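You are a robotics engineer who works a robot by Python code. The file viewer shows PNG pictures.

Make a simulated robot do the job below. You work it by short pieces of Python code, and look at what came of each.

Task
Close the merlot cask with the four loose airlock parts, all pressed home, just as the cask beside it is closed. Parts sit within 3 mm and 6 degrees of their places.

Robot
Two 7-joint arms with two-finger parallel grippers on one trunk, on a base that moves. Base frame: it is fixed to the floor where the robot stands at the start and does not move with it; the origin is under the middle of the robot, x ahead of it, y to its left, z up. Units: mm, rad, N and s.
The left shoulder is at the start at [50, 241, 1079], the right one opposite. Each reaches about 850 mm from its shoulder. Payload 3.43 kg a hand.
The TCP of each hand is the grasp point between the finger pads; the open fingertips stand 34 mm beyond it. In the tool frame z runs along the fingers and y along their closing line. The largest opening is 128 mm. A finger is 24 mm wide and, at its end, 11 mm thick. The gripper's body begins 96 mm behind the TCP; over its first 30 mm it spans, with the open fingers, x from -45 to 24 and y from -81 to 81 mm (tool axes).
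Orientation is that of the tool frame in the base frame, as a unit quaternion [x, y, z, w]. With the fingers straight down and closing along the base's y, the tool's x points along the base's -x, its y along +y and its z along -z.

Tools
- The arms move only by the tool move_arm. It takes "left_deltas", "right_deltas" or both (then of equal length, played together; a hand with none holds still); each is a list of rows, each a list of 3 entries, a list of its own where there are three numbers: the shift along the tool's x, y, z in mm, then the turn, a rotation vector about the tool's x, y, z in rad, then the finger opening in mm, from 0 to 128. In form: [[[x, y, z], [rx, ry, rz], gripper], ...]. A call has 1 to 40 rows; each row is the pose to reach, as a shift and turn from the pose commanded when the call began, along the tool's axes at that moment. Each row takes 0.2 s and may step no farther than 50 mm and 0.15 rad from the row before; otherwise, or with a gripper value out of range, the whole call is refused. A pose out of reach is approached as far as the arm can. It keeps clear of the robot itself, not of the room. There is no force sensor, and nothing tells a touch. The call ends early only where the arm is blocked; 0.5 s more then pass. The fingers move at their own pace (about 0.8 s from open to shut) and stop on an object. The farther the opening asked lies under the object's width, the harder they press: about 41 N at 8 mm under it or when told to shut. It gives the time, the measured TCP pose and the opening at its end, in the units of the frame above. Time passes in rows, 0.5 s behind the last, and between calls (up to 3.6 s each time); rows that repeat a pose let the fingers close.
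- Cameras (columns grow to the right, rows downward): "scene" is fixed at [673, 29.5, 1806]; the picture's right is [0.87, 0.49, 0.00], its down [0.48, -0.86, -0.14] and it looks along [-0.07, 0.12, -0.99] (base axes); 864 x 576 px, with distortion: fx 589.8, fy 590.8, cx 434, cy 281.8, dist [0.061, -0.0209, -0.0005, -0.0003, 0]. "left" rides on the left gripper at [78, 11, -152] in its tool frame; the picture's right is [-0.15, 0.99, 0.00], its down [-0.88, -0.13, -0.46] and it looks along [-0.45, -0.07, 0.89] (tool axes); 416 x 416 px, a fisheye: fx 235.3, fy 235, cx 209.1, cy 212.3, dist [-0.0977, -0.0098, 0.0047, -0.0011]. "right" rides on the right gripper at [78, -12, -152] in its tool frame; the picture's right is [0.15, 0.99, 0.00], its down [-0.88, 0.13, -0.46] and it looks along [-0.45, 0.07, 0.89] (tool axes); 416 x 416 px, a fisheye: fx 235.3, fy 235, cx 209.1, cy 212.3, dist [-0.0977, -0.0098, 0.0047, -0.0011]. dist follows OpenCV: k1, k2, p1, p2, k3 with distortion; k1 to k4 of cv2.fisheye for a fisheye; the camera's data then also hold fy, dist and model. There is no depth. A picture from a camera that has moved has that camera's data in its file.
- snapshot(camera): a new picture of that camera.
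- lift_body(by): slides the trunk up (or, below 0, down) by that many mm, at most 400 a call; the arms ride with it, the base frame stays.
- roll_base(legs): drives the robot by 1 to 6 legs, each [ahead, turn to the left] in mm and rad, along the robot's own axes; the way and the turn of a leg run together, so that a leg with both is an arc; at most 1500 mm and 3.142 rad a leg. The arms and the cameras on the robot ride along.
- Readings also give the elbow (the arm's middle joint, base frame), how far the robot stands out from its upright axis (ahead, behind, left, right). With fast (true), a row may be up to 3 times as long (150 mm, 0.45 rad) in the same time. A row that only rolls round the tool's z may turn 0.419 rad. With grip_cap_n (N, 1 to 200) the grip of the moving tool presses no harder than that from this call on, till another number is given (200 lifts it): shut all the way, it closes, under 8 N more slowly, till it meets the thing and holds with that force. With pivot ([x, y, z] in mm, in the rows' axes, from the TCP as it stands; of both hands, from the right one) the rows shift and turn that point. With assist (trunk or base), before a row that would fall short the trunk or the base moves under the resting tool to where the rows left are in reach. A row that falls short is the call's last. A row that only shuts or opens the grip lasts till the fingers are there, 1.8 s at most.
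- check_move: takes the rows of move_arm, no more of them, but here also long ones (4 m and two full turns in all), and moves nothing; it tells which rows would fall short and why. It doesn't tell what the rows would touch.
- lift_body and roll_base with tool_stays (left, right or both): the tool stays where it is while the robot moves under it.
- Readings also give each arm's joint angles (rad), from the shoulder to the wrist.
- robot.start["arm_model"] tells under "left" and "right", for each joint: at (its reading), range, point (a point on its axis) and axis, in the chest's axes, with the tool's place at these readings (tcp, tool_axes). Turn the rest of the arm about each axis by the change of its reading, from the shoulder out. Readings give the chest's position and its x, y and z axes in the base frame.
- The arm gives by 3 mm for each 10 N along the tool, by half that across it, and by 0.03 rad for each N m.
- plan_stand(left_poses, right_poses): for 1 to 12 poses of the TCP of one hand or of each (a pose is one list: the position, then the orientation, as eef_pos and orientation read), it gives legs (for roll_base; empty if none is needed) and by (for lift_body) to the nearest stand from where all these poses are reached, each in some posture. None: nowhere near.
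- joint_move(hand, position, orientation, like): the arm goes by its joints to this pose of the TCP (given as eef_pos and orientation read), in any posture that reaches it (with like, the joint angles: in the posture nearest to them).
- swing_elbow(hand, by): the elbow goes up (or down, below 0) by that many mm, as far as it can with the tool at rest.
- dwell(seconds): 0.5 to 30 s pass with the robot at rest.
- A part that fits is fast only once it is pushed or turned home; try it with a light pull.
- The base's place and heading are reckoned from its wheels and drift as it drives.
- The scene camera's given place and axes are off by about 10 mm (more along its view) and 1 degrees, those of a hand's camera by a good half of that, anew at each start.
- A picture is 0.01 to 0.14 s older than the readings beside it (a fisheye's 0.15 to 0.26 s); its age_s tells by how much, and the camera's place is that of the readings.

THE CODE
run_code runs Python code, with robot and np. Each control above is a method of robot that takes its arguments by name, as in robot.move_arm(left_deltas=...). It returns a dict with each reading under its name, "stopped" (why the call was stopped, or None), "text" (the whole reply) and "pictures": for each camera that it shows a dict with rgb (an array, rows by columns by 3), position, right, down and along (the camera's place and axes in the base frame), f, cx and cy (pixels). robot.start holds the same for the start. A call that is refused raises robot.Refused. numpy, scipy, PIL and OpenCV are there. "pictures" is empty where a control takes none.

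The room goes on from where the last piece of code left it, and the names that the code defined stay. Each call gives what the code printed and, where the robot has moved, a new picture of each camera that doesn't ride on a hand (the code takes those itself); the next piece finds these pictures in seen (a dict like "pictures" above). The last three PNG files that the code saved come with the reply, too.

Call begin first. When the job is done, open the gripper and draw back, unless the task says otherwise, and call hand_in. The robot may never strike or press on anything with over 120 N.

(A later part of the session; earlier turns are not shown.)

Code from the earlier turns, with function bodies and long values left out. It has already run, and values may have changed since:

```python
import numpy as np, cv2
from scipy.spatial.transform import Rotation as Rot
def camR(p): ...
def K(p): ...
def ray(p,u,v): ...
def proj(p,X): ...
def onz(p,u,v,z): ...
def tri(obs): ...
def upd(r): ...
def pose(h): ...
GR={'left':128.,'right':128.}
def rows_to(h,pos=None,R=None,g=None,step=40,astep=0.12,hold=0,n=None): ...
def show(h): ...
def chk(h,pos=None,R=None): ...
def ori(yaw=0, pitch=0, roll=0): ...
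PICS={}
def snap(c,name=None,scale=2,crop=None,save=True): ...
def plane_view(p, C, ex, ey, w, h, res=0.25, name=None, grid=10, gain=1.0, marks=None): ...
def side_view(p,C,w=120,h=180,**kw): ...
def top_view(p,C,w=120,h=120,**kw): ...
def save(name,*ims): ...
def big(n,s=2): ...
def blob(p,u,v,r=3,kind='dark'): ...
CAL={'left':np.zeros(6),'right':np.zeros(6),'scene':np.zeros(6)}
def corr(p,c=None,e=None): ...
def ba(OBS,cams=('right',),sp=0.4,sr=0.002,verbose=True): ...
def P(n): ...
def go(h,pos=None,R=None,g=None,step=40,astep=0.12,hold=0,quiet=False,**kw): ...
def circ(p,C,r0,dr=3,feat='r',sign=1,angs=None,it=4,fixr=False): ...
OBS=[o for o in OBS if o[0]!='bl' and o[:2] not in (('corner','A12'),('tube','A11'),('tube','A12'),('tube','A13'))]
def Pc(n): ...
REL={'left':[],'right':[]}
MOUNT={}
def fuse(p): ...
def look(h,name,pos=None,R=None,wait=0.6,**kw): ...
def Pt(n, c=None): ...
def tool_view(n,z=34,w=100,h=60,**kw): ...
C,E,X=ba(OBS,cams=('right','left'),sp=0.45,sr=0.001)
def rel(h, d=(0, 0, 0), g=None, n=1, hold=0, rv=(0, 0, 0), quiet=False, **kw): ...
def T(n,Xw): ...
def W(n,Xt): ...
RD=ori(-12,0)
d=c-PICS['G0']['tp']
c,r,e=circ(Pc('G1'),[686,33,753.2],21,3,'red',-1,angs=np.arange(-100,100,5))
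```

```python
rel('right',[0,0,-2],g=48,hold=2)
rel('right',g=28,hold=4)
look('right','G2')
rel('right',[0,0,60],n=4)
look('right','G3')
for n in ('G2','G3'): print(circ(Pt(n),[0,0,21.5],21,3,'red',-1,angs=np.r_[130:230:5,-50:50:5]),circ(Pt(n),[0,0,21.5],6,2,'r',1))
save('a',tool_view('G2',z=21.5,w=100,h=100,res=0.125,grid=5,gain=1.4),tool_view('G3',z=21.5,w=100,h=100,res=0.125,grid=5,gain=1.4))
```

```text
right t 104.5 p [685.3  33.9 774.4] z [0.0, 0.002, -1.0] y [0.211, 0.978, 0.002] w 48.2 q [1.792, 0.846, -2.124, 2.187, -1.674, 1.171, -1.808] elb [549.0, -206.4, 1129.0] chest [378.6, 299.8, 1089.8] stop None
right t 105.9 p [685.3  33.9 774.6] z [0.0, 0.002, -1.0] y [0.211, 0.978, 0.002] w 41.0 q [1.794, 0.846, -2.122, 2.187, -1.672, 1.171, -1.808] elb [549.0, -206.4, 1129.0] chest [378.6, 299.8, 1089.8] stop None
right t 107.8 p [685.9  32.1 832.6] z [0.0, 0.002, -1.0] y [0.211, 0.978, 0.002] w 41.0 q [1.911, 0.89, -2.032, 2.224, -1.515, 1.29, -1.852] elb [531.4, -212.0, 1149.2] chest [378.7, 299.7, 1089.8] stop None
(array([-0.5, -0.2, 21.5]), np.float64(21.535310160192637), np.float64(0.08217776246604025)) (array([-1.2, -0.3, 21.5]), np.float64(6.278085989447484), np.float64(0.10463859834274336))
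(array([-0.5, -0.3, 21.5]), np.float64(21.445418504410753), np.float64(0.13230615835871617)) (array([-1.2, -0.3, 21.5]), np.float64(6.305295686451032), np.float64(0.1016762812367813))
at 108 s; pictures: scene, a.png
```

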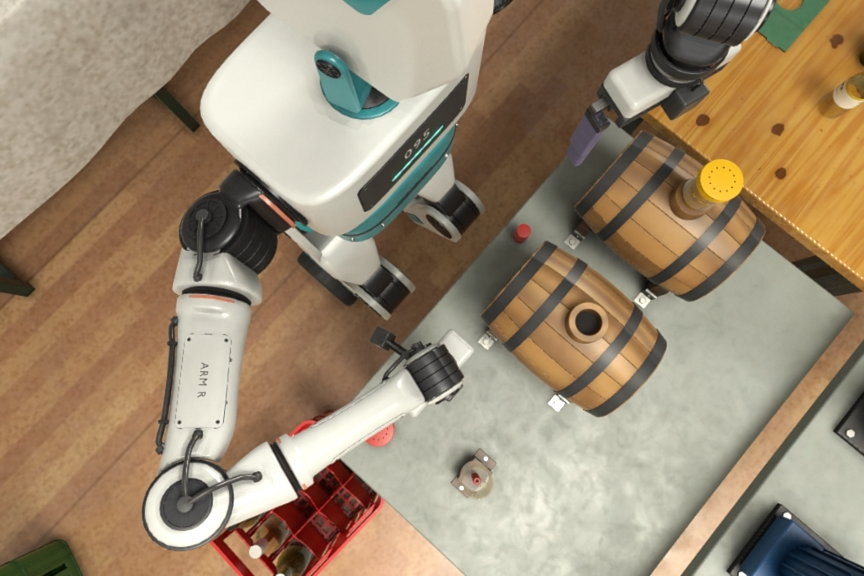

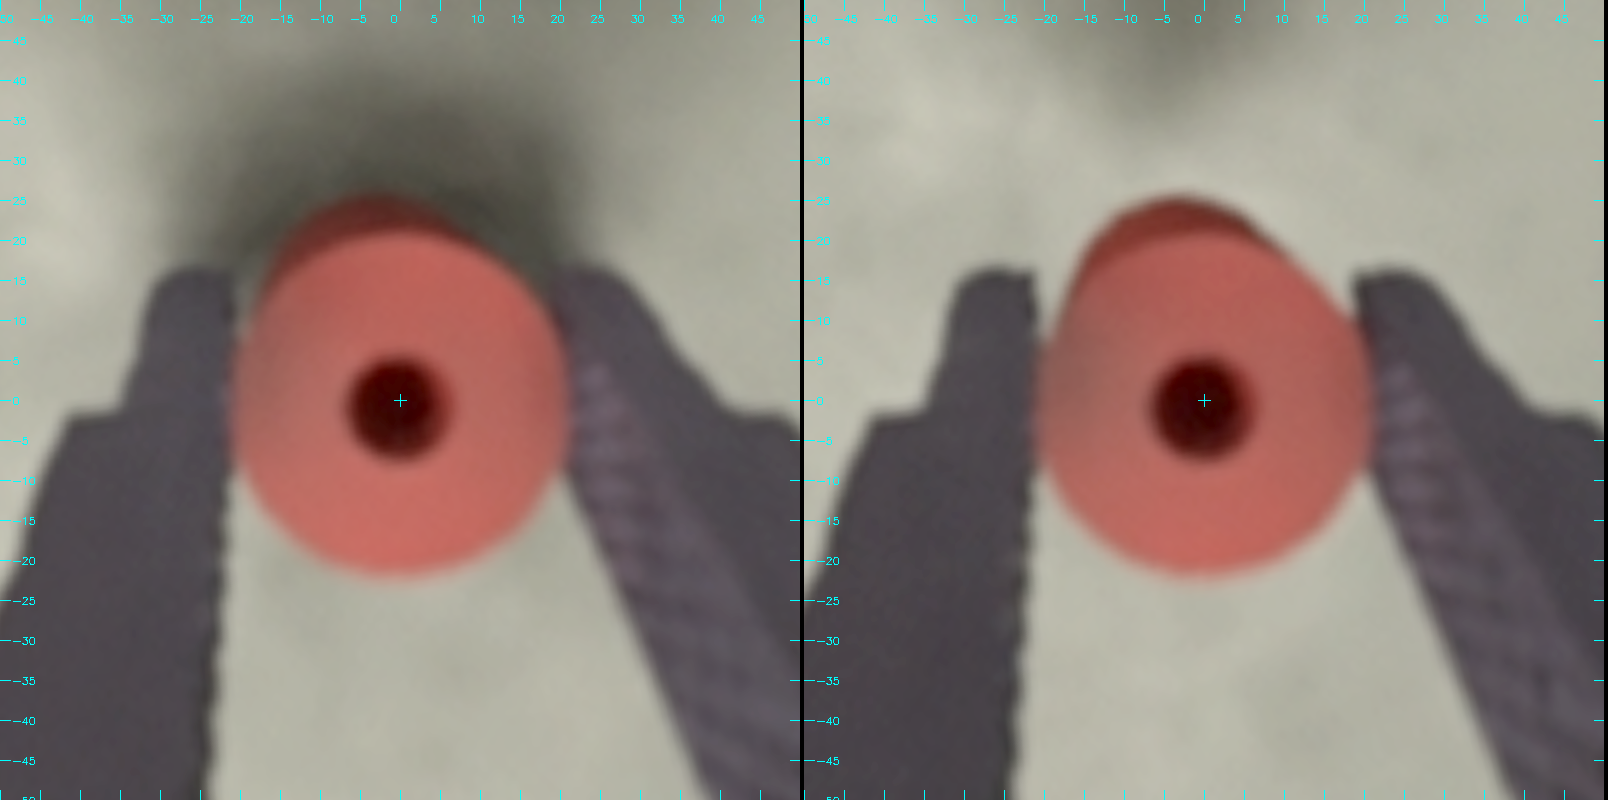

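```python
go('right',[700,30,1060],RD)
go('right',[846,210,1040],RD,step=30,hold=1)
go('left',[800,345,1120],ori(-45,40),g=0)
LOBS=([840,322,1028],ori(-50,62))
look('left','O1',*LOBS)
look('right','G4')
hole=X['hole']
c,r,e=circ(Pc('G4'),hole,19.4,2.5,'r',1,angs=np.arange(110,230,4)); print(c,r,e)
c,r,e=circ(Pc('G4'),hole,29.5,2.5,'r',-1,angs=np.arange(90,250,4)); print(c,r,e)
print('bung bottom',W('G4',[-.5,-.25,55.5]))
save('a',big('G4'),big('O1')); save('b',top_view(Pc('G4'),hole,90,90,res=0.125,grid=5),side_view(Pc('O1'),[846,210,985],90,110,res=0.14,grid=5,gain=1.5))
```

```text
right t 110.1 p [ 702.3   31.9 1059.9] z [-0.002, 0.002, -1.0] y [0.211, 0.978, 0.002] w 39.6 q [2.288, 0.82, -1.751, 1.92, -0.993, 1.735, -2.023] elb [509.0, -190.3, 1238.0] chest [378.4, 299.4, 1090.6] stop None
right t 112.3 p [ 843.1  210.3 1041.4] z [0.006, -0.003, -1.0] y [0.201, 0.98, -0.001] w 39.6 q [2.105, 0.101, -1.751, 1.225, -1.038, 1.644, -2.04] elb [643.3, -11.5, 1244.3] chest [378.3, 299.2, 1090.2] stop None
left t 114.1 p [ 799.3  343.1 1118.9] z [0.449, -0.453, -0.77] y [0.709, 0.705, -0.002] w 0.0 q [2.379, 0.97, -1.642, 2.197, -1.288, 1.241, -2.414] elb [655.8, 739.0, 1226.6] chest [378.3, 297.6, 1088.9] stop None
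left t 115.3 p [ 839.   321.3 1030.4] z [0.568, -0.68, -0.464] y [0.768, 0.641, 0.001] w 0.0 q [2.021, 1.189, -1.826, 2.466, -2.164, 0.717, -2.164] elb [651.1, 776.6, 1142.2] chest [378.2, 297.7, 1088.4] stop None
[844.8 210.8 954.6] 18.996520661212696 0.08652894052256954
[844.7 211.2 954.6] 28.31197778356899 0.1188662995319838
bung bottom [843.1 210.3 985.6]
at 116 s; pictures: scene, a.png, b.png
```

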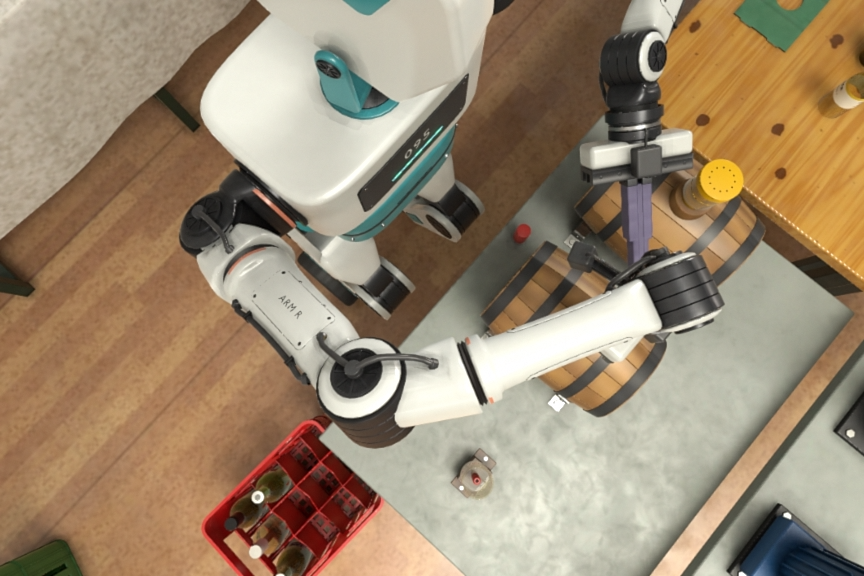

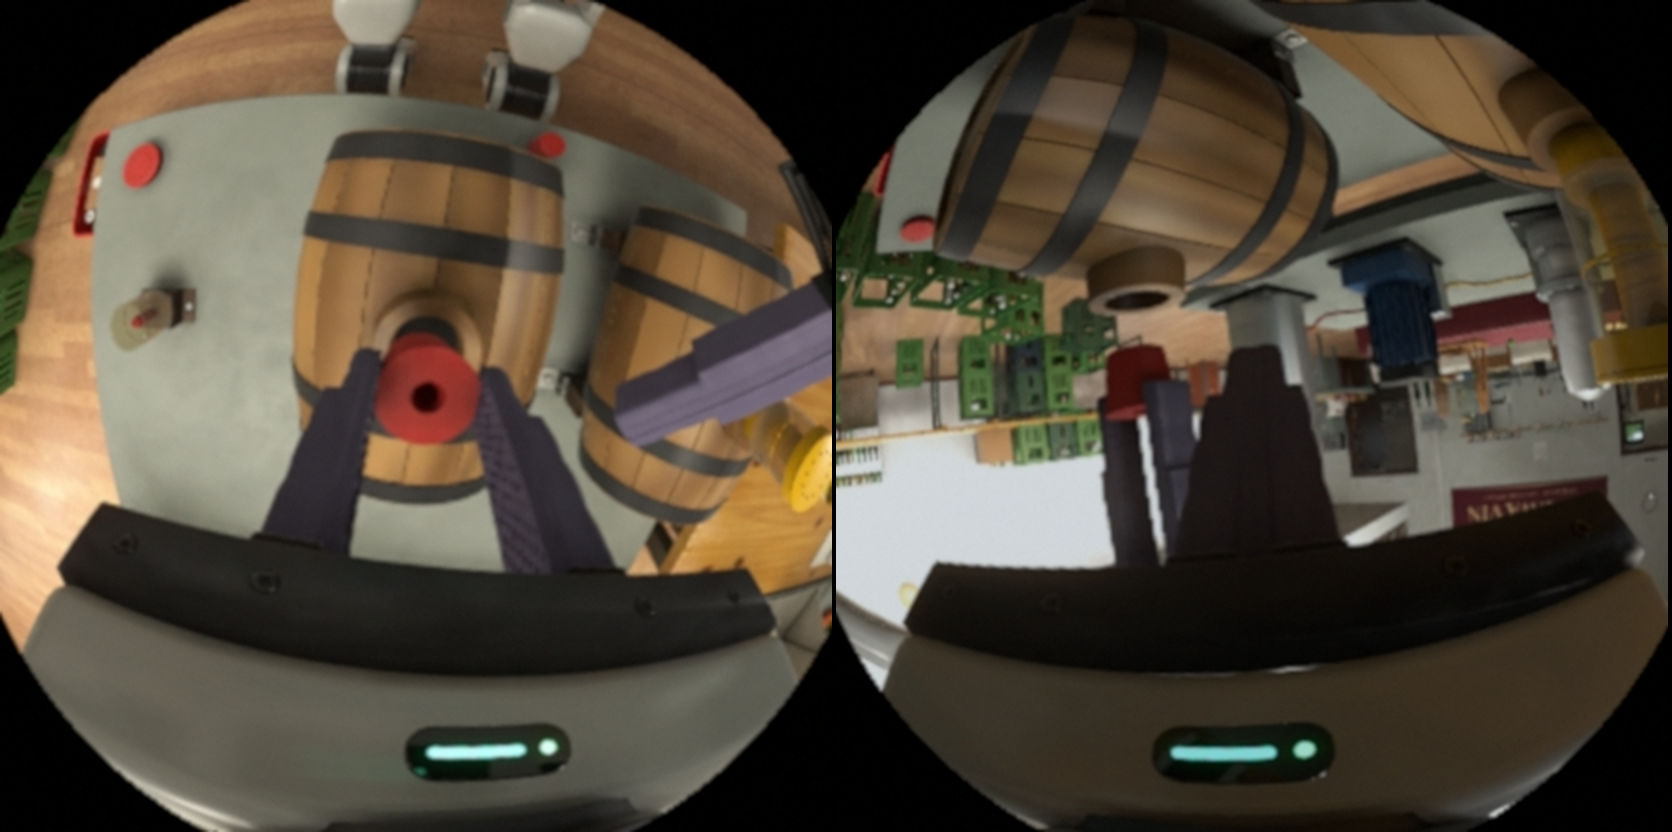

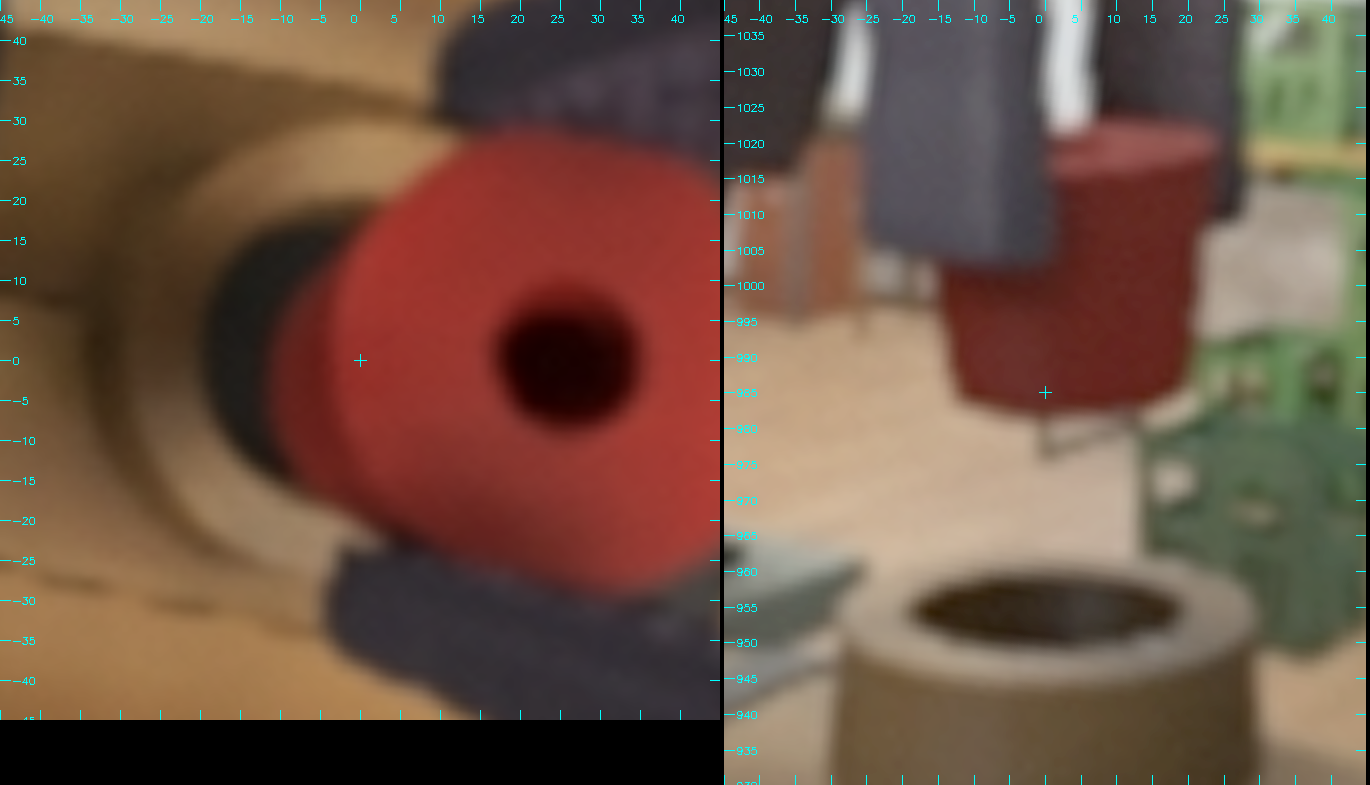

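```python
rel('right',[3,0,-26],n=4,hold=1)
look('right','G5'); look('left','O2')
print('bung bottom',W('G5',[-.5,-.25,55.5]))
print(circ(Pt('G5'),[0,0,21.5],21,3,'red',-1,angs=np.r_[130:230:5,-50:50:5]),circ(Pt('G5'),[0,0,21.5],6,2,'r',1))
save('b',top_view(Pc('G5'),hole,90,90,res=0.125,grid=5,gain=1.4),side_view(Pc('O2'),[846,210,965],90,90,res=0.125,grid=5,gain=1.5))
```

```text
right t 117.6 p [ 848.4  210.1 1015.2] z [0.004, -0.002, -1.0] y [0.201, 0.98, -0.002] w 39.6 q [2.073, 0.101, -1.789, 1.251, -1.052, 1.587, -2.037] elb [648.4, -13.5, 1235.4] chest [378.4, 297.7, 1089.1] stop None
bung bottom [848.9 209.9 959.6]
(array([-0.1, -1.1, 21.5]), np.float64(21.92157423310792), np.float64(0.1517518011785164)) (array([-0.8, -0.6, 21.5]), np.float64(6.127069154823132), np.float64(0.11892107433240584))
at 119 s; pictures: scene, b.png
```

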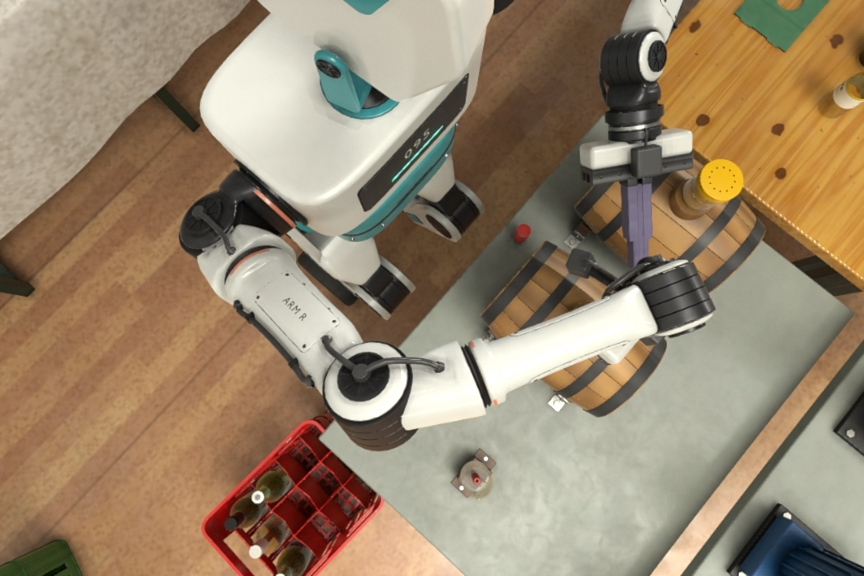

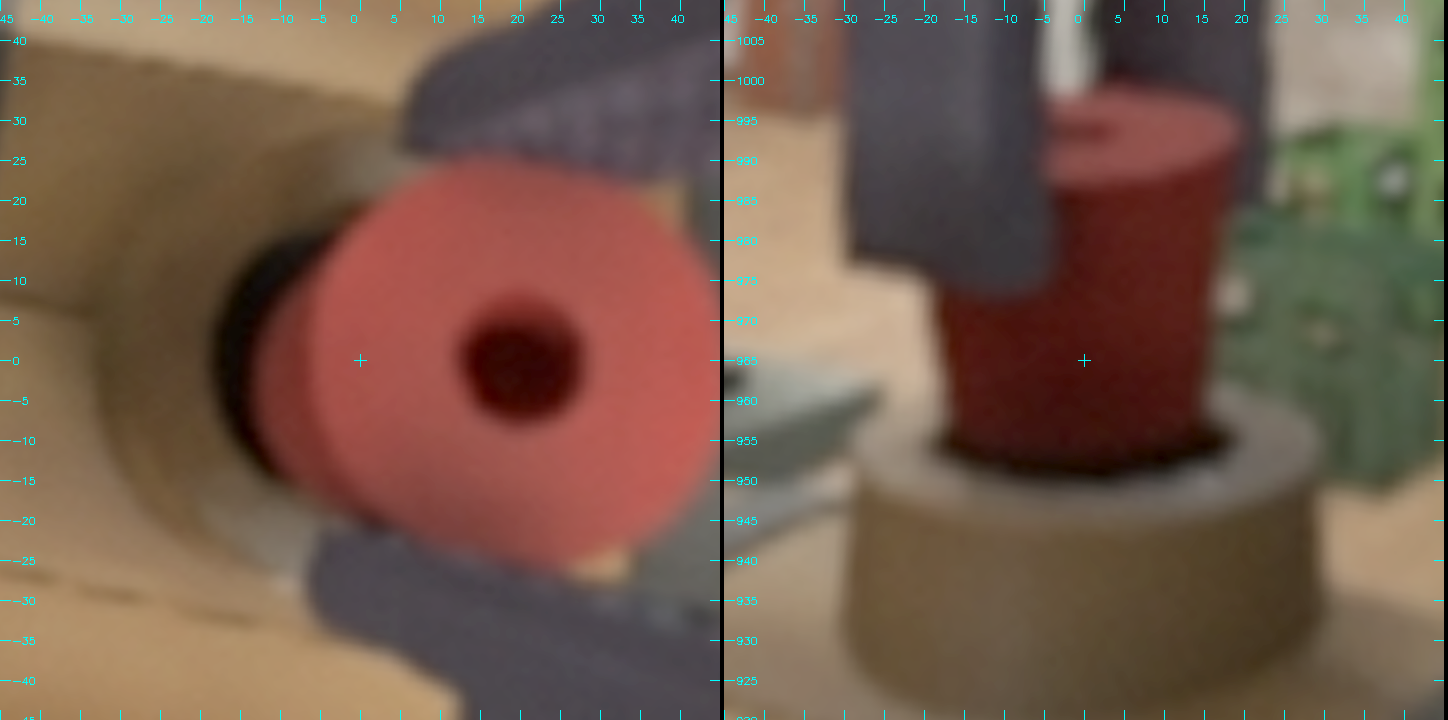

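```python
def status(n,C=(846,210,965)):
    look('right','G'+n,wait=0.5); fuse(snap('left','O'+n,save=False))
    print('   fused',PICS['G'+n]['tp'])
    return side_view(Pc('O'+n),C,70,90,res=0.16,grid=5,gain=1.5)
rel('right',[-1.5,0,-1],hold=1)
ims=[]
rel('right',[0,0,-11],n=4,hold=1); ims.append(status('6'))
rel('right',[0,0,-5],n=3,hold=1); ims.append(status('7'))
rel('right',[0,0,-4],n=3,hold=1); ims.append(status('8'))
for n in '678': print(circ(Pt('G'+n),[0,0,21.5],6,2,'r',1))
save('a',*ims)
```

```text
right t 119.6 p [ 846.5  210.4 1013.3] z [0.006, -0.005, -1.0] y [0.201, 0.98, -0.003] w 39.6 q [2.075, 0.106, -1.789, 1.267, -1.052, 1.583, -2.028] elb [647.2, -19.0, 1236.9] chest [378.3, 297.7, 1089.0] stop None
right t 121.0 p [ 844.6  210.4 1009.4] z [0.005, -0.009, -1.0] y [0.207, 0.978, -0.007] w 39.6 q [2.066, 0.103, -1.792, 1.271, -1.063, 1.576, -2.021] elb [648.8, -11.8, 1230.8] chest [378.8, 299.2, 1089.7] stop None
   fused [ 844.8  210.8 1008.5]
right t 122.3 p [ 844.4  210.7 1009.3] z [0.013, -0.009, -1.0] y [0.207, 0.978, -0.006] w 39.6 q [2.066, 0.103, -1.792, 1.274, -1.068, 1.573, -2.016] elb [649.1, -14.4, 1233.8] chest [378.5, 297.8, 1089.6] stop None
   fused [ 844.3  211.3 1008.6]
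right t 123.7 p [ 845.1  213.8 1000.1] z [0.001, 0.008, -1.0] y [0.203, 0.979, 0.008] w 39.6 q [2.049, 0.112, -1.794, 1.286, -1.066, 1.553, -2.019] elb [648.1, -19.0, 1228.7] chest [379.0, 298.1, 1089.4] stop None
   fused [845.5 213.5 999.7]
(array([-0.8, -0.5, 21.5]), np.float64(6.127311003608589), np.float64(0.11567683149827612))
(array([-0.7, -0.5, 21.5]), np.float64(6.123188257326956), np.float64(0.1636881385595057))
(array([-0.8, -0.5, 21.5]), np.float64(6.093382216886305), np.float64(0.11513927703054927))
at 124 s; pictures: scene, a.png
```

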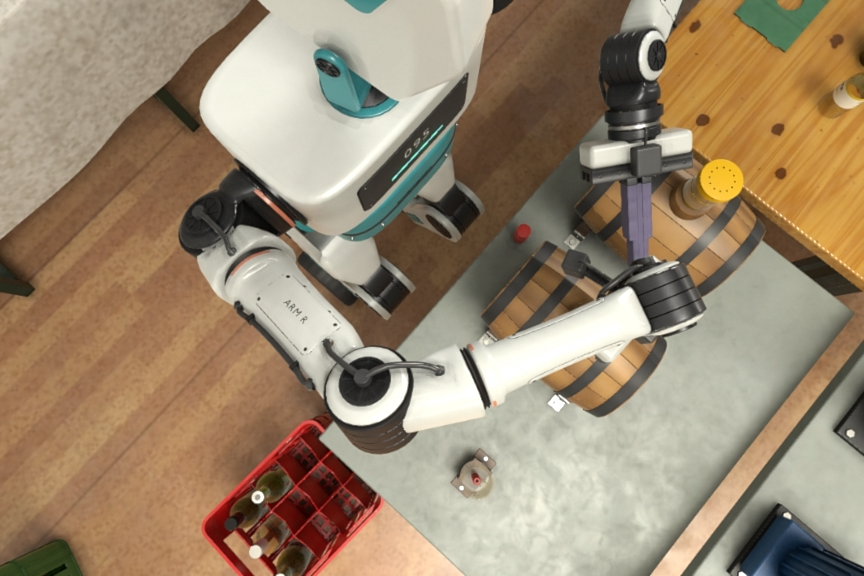

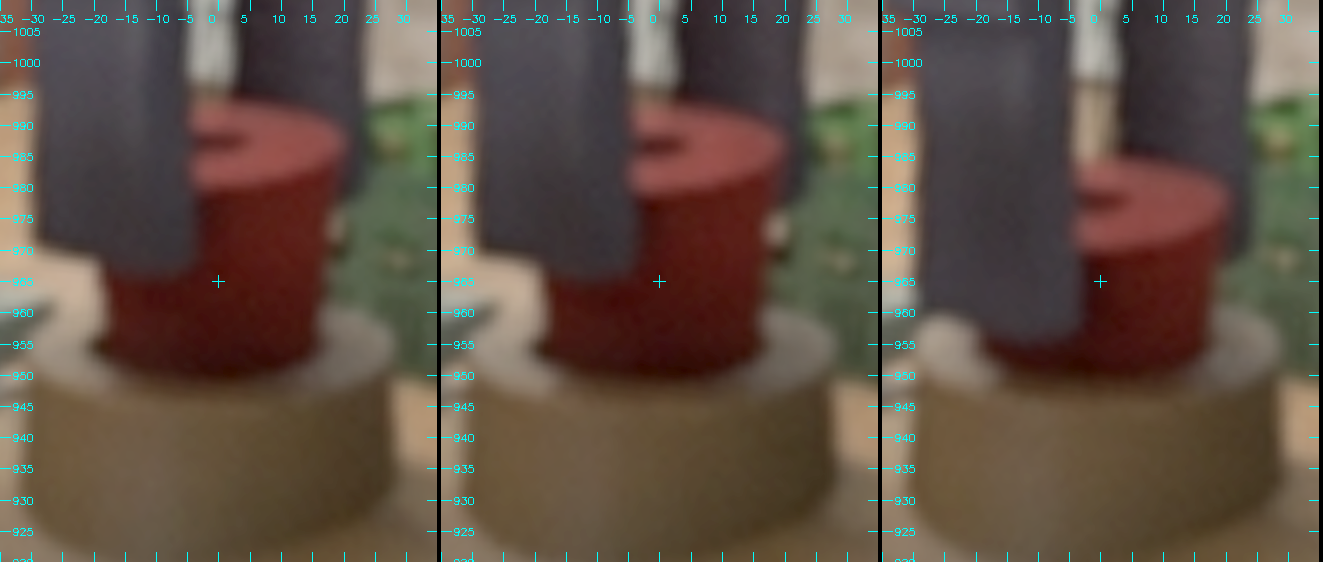

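```python
save('a',*[tool_view(n,z=55.5,w=70,h=90,res=0.16,grid=5,gain=1.8) for n in ('G1','G3','G5','G7')])
save('b',top_view(Pc('G7'),hole,90,90,res=0.125,grid=5,gain=1.8),top_view(Pc('G8'),hole,90,90,res=0.125,grid=5,gain=1.8))
```

```text
at 124 s; pictures: a.png, b.png
```

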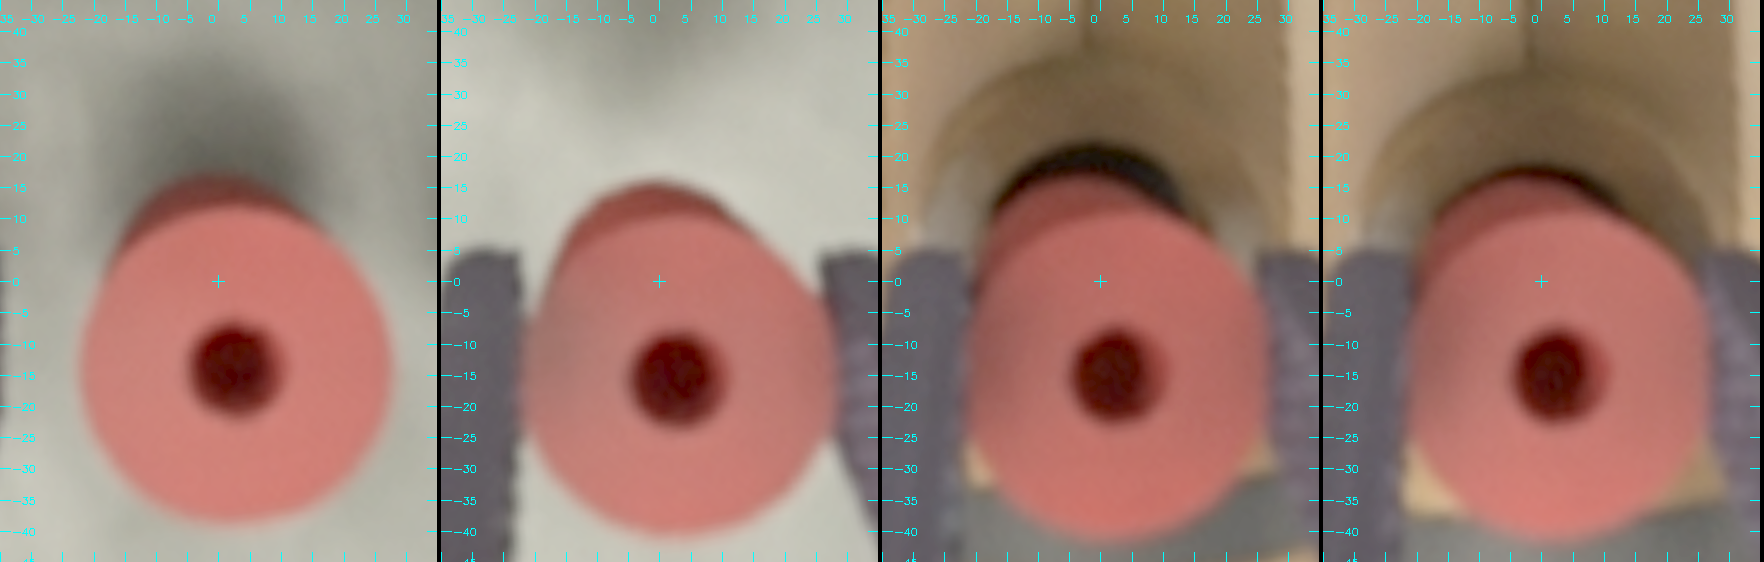

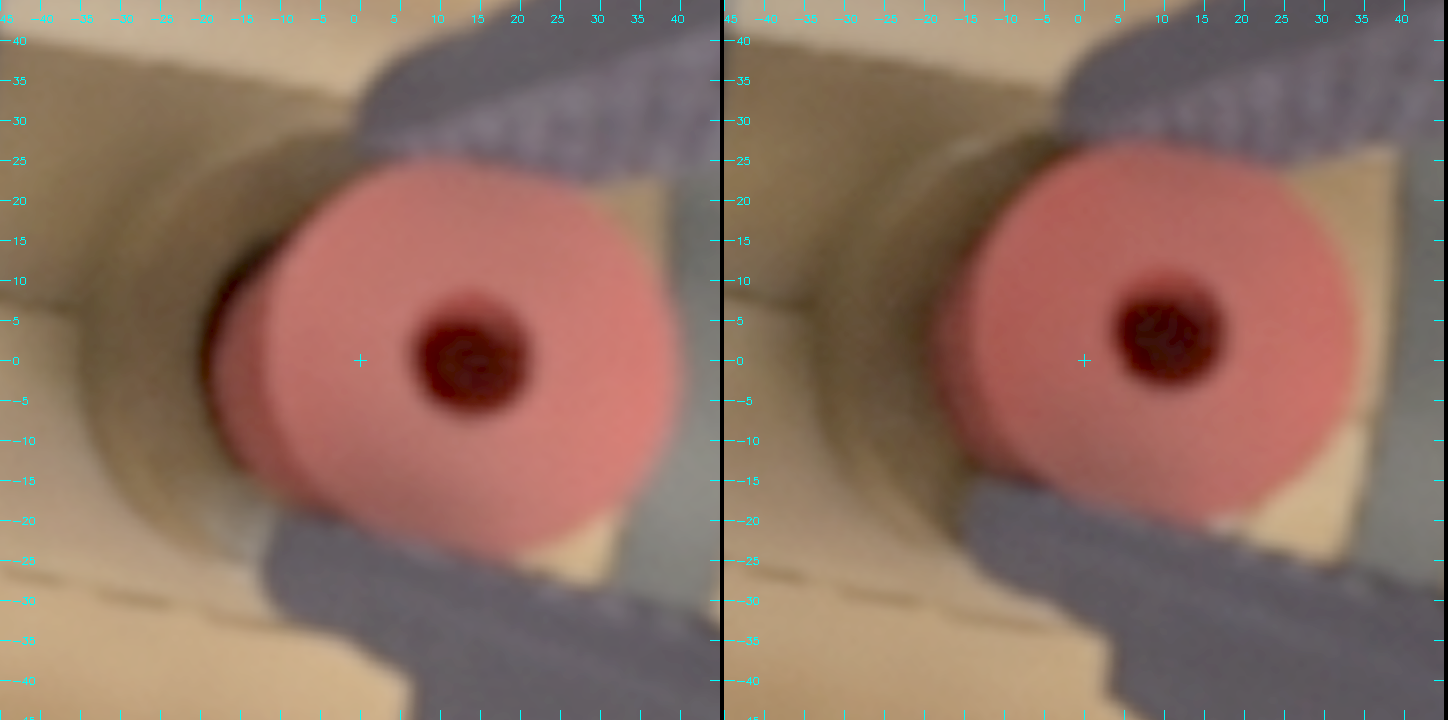

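```python
rel('right',[0,0,5],n=2,hold=1)
rel('right',g=64,hold=3)
rel('right',[0,0,25],n=3,hold=1)
im=status('9')
def bungfit(n,z):
    c,r,e=circ(Pc(n),[846,210,z],21,3,'red',-1,angs=np.arange(-130,130,5)); c2,r2,e2=circ(Pc(n),c,6,2,'r',1); print(z,c,round(r,2),c2,round(r2,2)); return c
for z in (972,975,978): bungfit('G9',z)
save('a',im,top_view(Pc('G9'),[846,210,975],90,90,res=0.16,grid=5,gain=1.4))
```

```text
right t 124.9 p [ 845.2  213.8 1000.1] z [-0.001, 0.008, -1.0] y [0.203, 0.979, 0.008] w 39.6 q [2.051, 0.112, -1.792, 1.286, -1.066, 1.555, -2.018] elb [648.1, -19.0, 1228.7] chest [378.1, 299.6, 1089.9] stop None
right t 126.3 p [845.9 210.2 998.9] z [-0.005, -0.008, -1.0] y [0.201, 0.98, -0.008] w 63.6 q [2.049, 0.108, -1.798, 1.279, -1.068, 1.564, -2.023] elb [650.0, -18.0, 1227.8] chest [378.2, 299.1, 1090.0] stop None
right t 127.4 p [ 845.1  210.3 1025.3] z [-0.002, -0.004, -1.0] y [0.203, 0.979, -0.004] w 63.6 q [2.08, 0.101, -1.77, 1.239, -1.049, 1.618, -2.039] elb [646.5, -11.7, 1241.3] chest [378.2, 299.1, 1090.0] stop None
   fused [ 844.9  210.1 1024.7]
972 [847.9 213.4 972. ] 21.8 [848.5 213.3 972. ] 6.15
975 [846.8 213.3 975. ] 21.47 [847.3 213.2 975. ] 6.06
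978 [845.6 213.3 978. ] 21.14 [846.2 213.2 978. ] 5.96
at 128 s; pictures: scene, a.png
```

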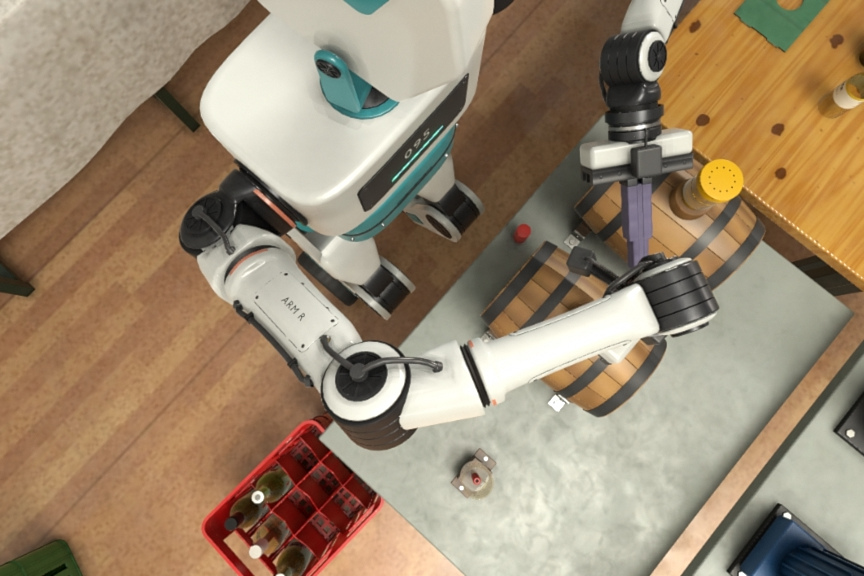

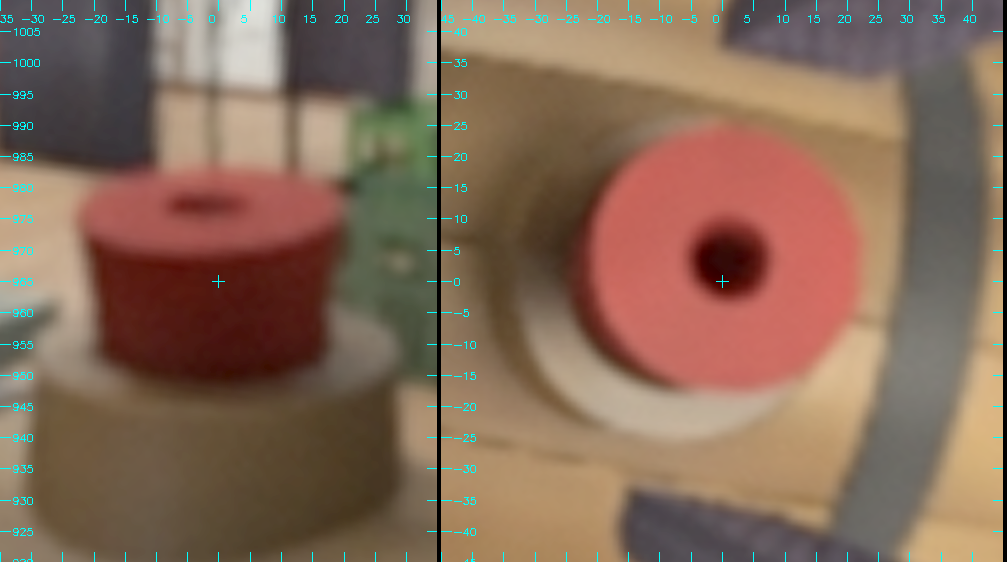

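```python
rel('right',[0.8,-2,0],g=0,hold=5)
ims=[]
zc=1024.7
for i,dz in enumerate((12,6,6)):
    rel('right',[0,0,-dz],n=4,hold=1); zc-=dz; print('cmd z',zc); ims.append(status('1%d'%i))
save('a',*ims)
```

```text
right t 129.1 p [ 847.   206.3 1023.8] z [-0.005, -0.006, -1.0] y [0.203, 0.979, -0.006] w 0.0 q [2.079, 0.105, -1.77, 1.236, -1.051, 1.62, -2.047] elb [646.6, -13.9, 1237.4] chest [378.2, 299.1, 1090.0] stop None
right t 130.2 p [ 846.   207.5 1014.4] z [0.001, -0.006, -1.0] y [0.201, 0.98, -0.006] w 0.0 q [2.065, 0.112, -1.777, 1.258, -1.065, 1.599, -2.035] elb [646.5, -16.3, 1234.9] chest [377.7, 299.2, 1090.2] stop None
cmd z 1012.7
   fused [ 845.8  207.8 1014. ]
right t 131.8 p [ 845.9  204.5 1012.1] z [-0.001, -0.014, -1.0] y [0.205, 0.979, -0.014] w 0.0 q [2.061, 0.108, -1.78, 1.258, -1.07, 1.6, -2.033] elb [646.7, -16.1, 1231.9] chest [378.7, 298.4, 1091.1] stop None
cmd z 1006.7
   fused [ 845.   204.6 1011.8]
right t 133.4 p [ 845.9  206.2 1005.3] z [0.007, -0.009, -1.0] y [0.207, 0.978, -0.007] w 0.0 q [2.07, 0.117, -1.803, 1.283, -1.061, 1.569, -2.026] elb [643.9, -15.8, 1234.9] chest [378.4, 298.5, 1088.8] stop None
cmd z 1000.7
   fused [ 846.4  205.6 1005.3]
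at 134 s; pictures: scene, a.png
```

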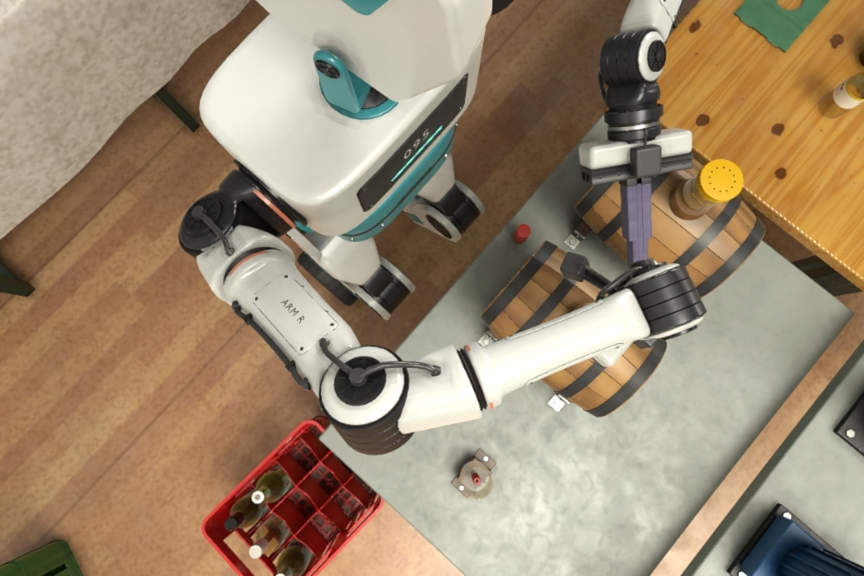

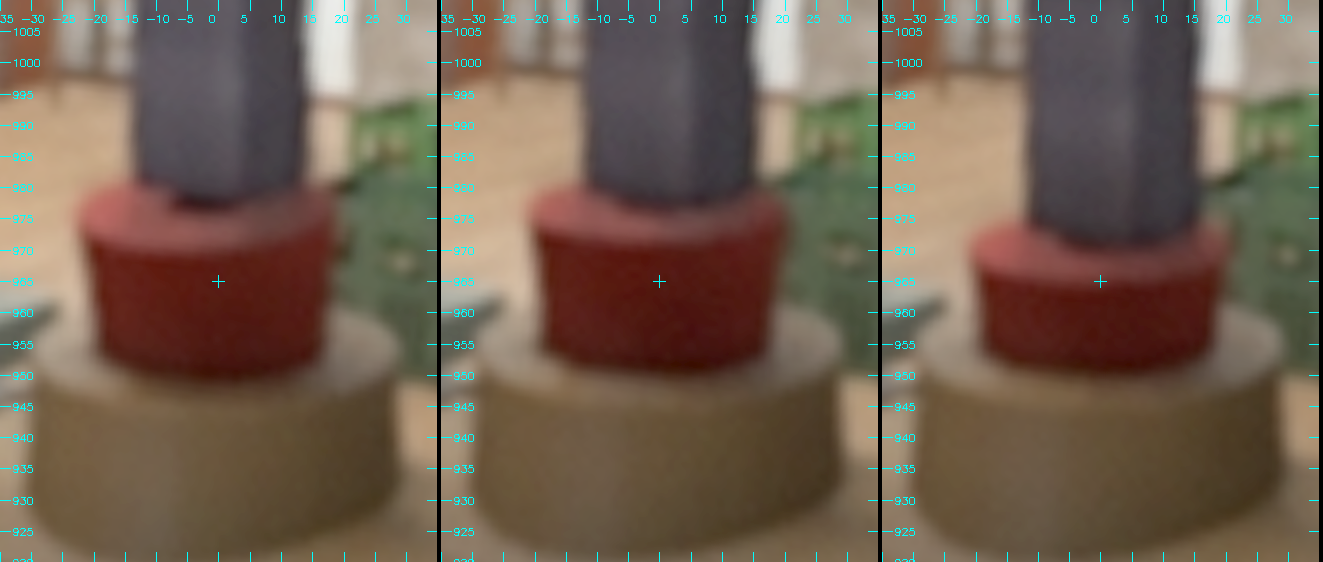

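```python
ims=[]
for i,dz in enumerate((5,4)):
    rel('right',[0,0,-dz],n=3,hold=2); zc-=dz; print('cmd z',zc); ims.append(status('1%d'%(i+3)))
rel('right',[0,0,18],n=4); rel('right',[0,0,25],n=2); rel('right',g=64,hold=3)
ims.append(status('15'))
for z in (969,971,973): bungfit('G15',z)
save('a',*ims,top_view(Pc('G15'),[846,210,971],70,90,res=0.16,grid=5,gain=1.4))
```

```text
right t 135.0 p [ 845.9  206.2 1005.3] z [0.009, -0.011, -1.0] y [0.207, 0.978, -0.009] w 0.0 q [2.068, 0.115, -1.803, 1.279, -1.063, 1.569, -2.028] elb [648.1, -18.2, 1230.9] chest [377.2, 298.5, 1088.6] stop None
cmd z 995.7
   fused [ 846.4  205.5 1005.3]
right t 136.6 p [ 845.7  206.1 1005.2] z [0.009, -0.009, -1.0] y [0.207, 0.978, -0.007] w 0.0 q [2.066, 0.119, -1.803, 1.283, -1.066, 1.567, -2.026] elb [647.5, -19.4, 1234.2] chest [376.7, 298.6, 1088.7] stop None
cmd z 991.7
   fused [ 845.3  205.7 1005.3]
right t 138.3 p [ 846.3  208.4 1009. ] z [0.004, -0.004, -1.0] y [0.203, 0.979, -0.004] w 0.0 q [2.07, 0.112, -1.792, 1.269, -1.056, 1.58, -2.032] elb [647.8, -14.9, 1236.4] chest [377.6, 299.2, 1089.0] stop None
right t 139.1 p [ 847.4  207.  1035. ] z [0.004, -0.002, -1.0] y [0.203, 0.979, -0.002] w 0.0 q [2.098, 0.103, -1.766, 1.22, -1.038, 1.632, -2.054] elb [642.4, -9.5, 1241.9] chest [377.6, 299.2, 1089.0] stop None
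right t 140.7 p [ 846.9  206.9 1033.3] z [0.004, -0.002, -1.0] y [0.203, 0.979, -0.002] w 64.3 q [2.096, 0.103, -1.766, 1.222, -1.038, 1.63, -2.053] elb [642.1, -15.5, 1241.3] chest [377.6, 299.2, 1089.1] stop None
   fused [ 846.7  207.2 1033.5]
969 [846.2 210.3 969. ] 21.27 [846.7 210.1 969. ] 5.87
971 [845.5 210.3 971. ] 21.07 [846.  210.1 971. ] 5.81
973 [844.8 210.3 973. ] 20.87 [845.3 210.  973. ] 5.75
at 141 s; pictures: scene, a.png
```

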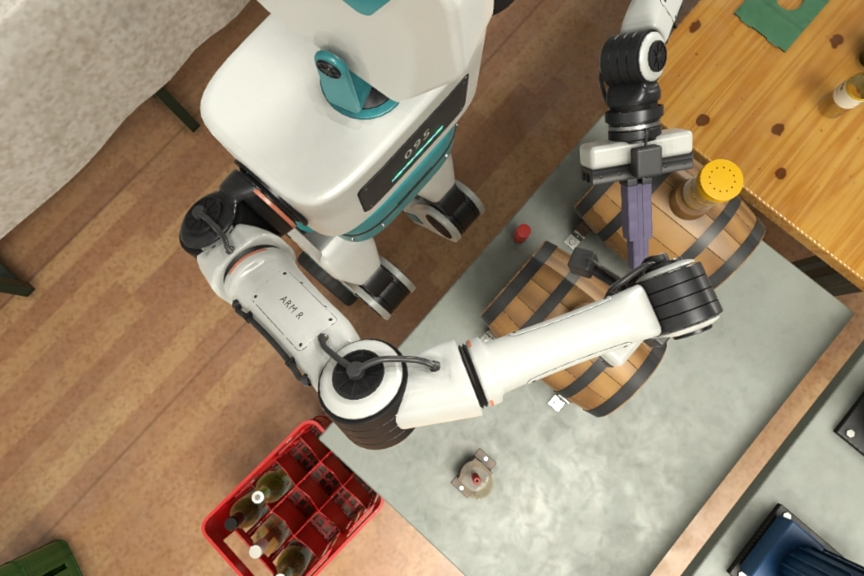

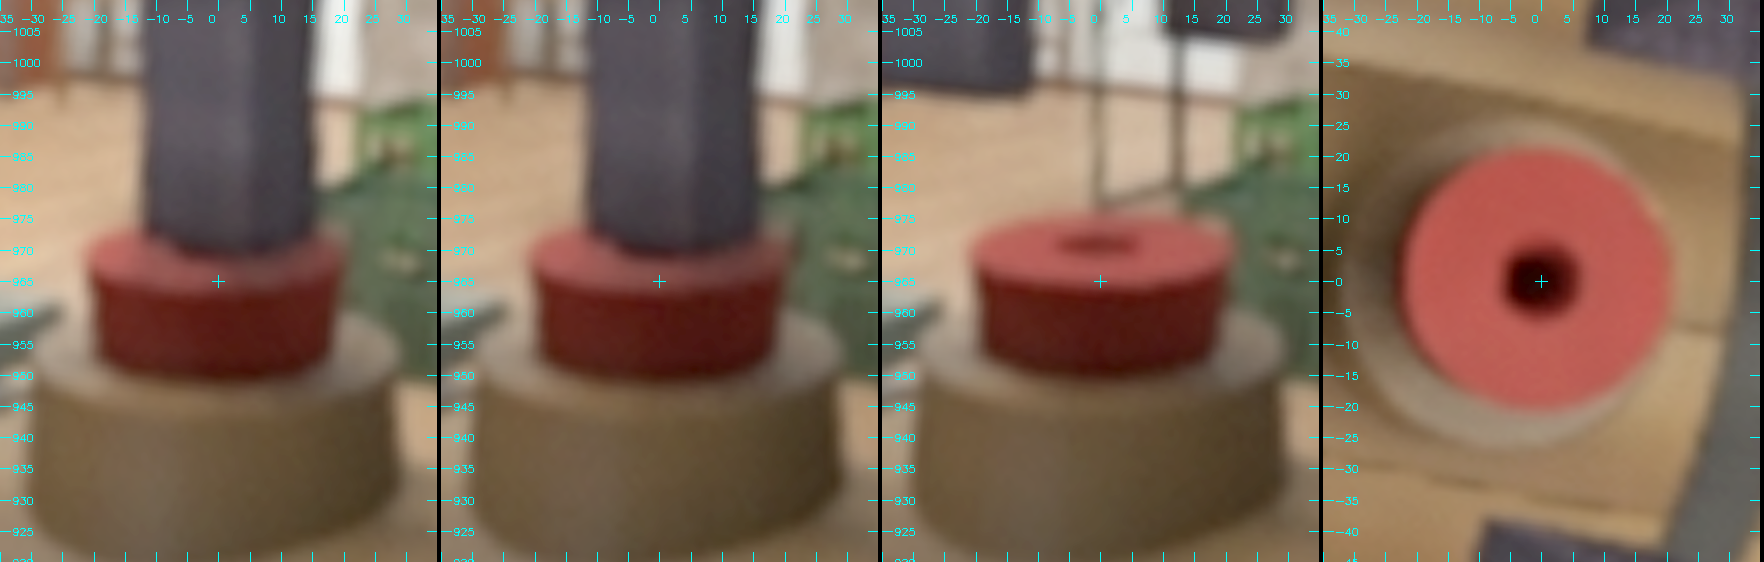

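```python
BH=np.array([845.8,210.2,970.7])
go('right',[830,100,1060],RD,g=80)
go('right',[838,-84,1000],RD)
look('right','H0',[838,-84,860],RD,step=30,hold=1)
p=Pc('H0')
print(circ(p,[838,-84,796.5],3,1.5,'r',1),circ(p,[838,-84,796.5],6,2,'red',-1,angs=np.arange(-90,90,6)))
save('a',top_view(p,[838,-84,796.5],80,80,res=0.125,grid=5),top_view(p,[838,-84,812],80,80,res=0.125,grid=5))
```

```text
right t 142.3 p [ 829.3  100.9 1060.5] z [-0.0, -0.002, -1.0] y [0.211, 0.978, -0.002] w 80.1 q [2.149, 0.386, -1.775, 1.374, -1.054, 1.703, -2.161] elb [603.0, -92.6, 1245.2] chest [380.2, 300.2, 1090.3] stop None
right t 143.7 p [ 837.9  -82.5 1001.6] z [-0.006, 0.001, -1.0] y [0.211, 0.978, -0.001] w 80.1 q [2.065, 0.728, -1.887, 1.353, -1.216, 1.677, -2.543] elb [556.2, -179.2, 1198.6] chest [379.5, 299.7, 1088.6] stop None
right t 145.3 p [838.7 -83.3 859.5] z [0.0, 0.004, -1.0] y [0.201, 0.98, 0.004] w 80.1 q [1.843, 0.778, -1.981, 1.477, -1.353, 1.374, -2.499] elb [561.6, -192.6, 1148.9] chest [378.4, 299.0, 1092.5] stop None
(array([838.4, -84.2, 796.5]), np.float64(2.1785302629953542), np.float64(0.06558291677258543)) (array([837.9, -84.4, 796.5]), np.float64(6.120806425267918), np.float64(0.03679270124368417))
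at 146 s; pictures: scene, a.png
```

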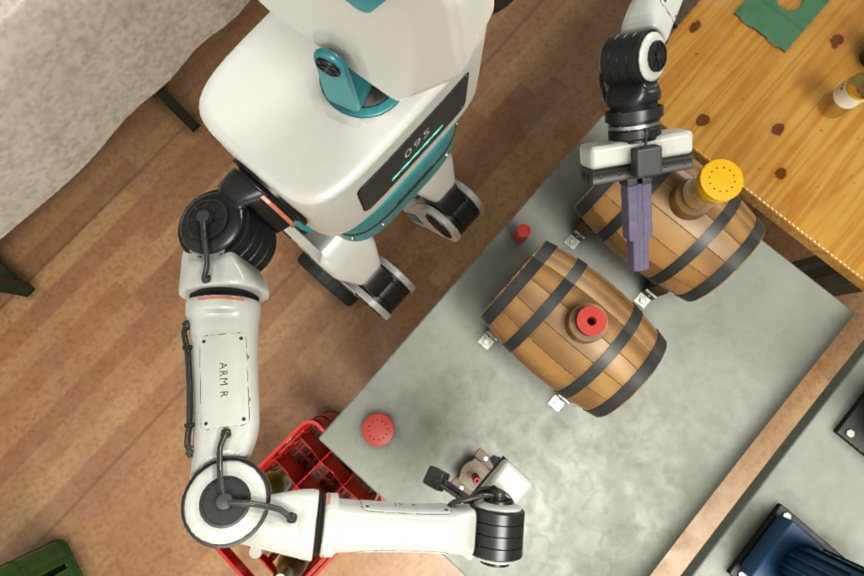

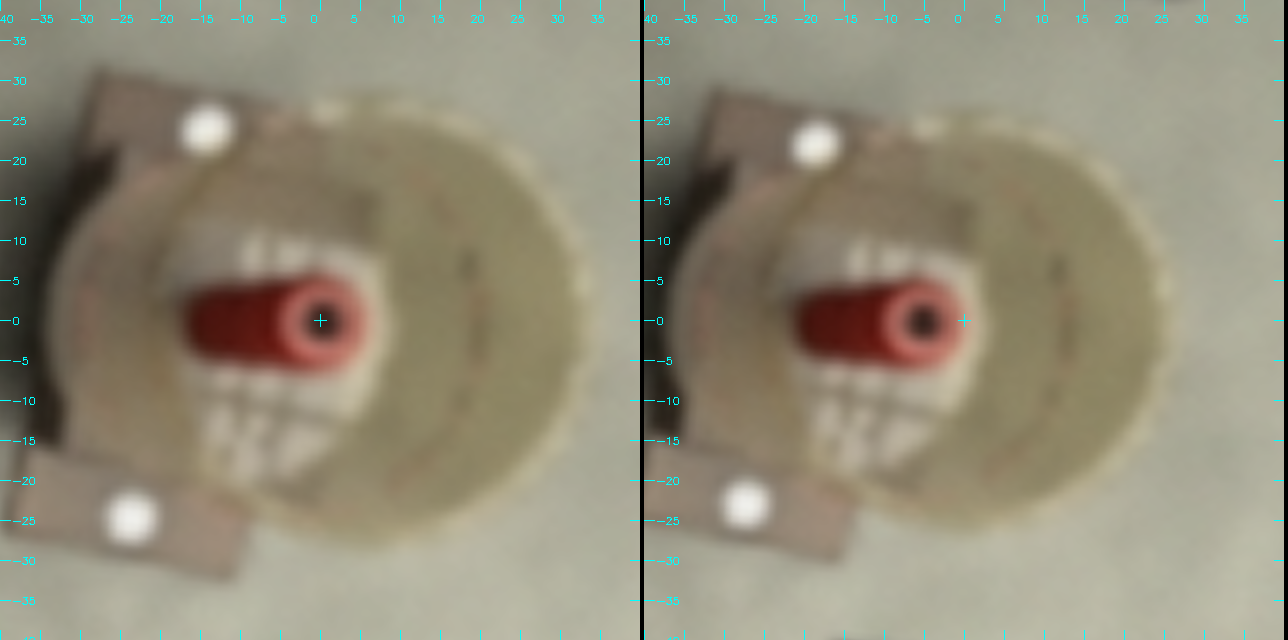

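```python
look('right','H1',[838.2,-84.2,798],RD,step=15,hold=1)
def tubefit(n,z=796.5,c0=(838,-84)):
    p=Pc(n); a=circ(p,[c0[0],c0[1],z],2.5,1.5,'r',1); b=circ(p,a[0],6,2,'red',-1,angs=np.arange(-90,90,6)); print('tube',b[0],round(b[1],2),'in tool',T(n,b[0]),T(n,a[0]),'tcp',PICS[n]['tp']); return b[0]
c=tubefit('H1')
d=c-PICS['H1']['tp']; d[2]=0
if np.linalg.norm(d)>0.5:
    rel('right',d,hold=1)
look('right','H2'); c=tubefit('H2')
save('a',big('H2'))
```

```text
right t 147.3 p [838.7 -85.9 796.6] z [0.002, -0.004, -1.0] y [0.211, 0.978, -0.004] w 80.1 q [1.726, 0.764, -2.005, 1.461, -1.421, 1.26, -2.478] elb [572.0, -189.0, 1121.3] chest [378.3, 299.0, 1092.5] stop None
tube [838.6 -84.7 796.5] 5.86 in tool [ 0.5  0.7 -0.2] [ 0.1  0.8 -0.2] tcp [839.  -85.5 796.3]
right t 148.4 p [838.7 -85.9 797.1] z [0.002, -0.002, -1.0] y [0.209, 0.978, -0.002] w 80.1 q [1.726, 0.766, -2.005, 1.463, -1.422, 1.26, -2.478] elb [572.0, -189.0, 1121.3] chest [378.3, 299.0, 1092.5] stop None
tube [838.5 -84.7 796.5] 5.82 in tool [ 0.7  0.7 -0.1] [ 0.2  1.  -0.1] tcp [839.  -85.6 796.4]
at 149 s; pictures: scene, a.png
```

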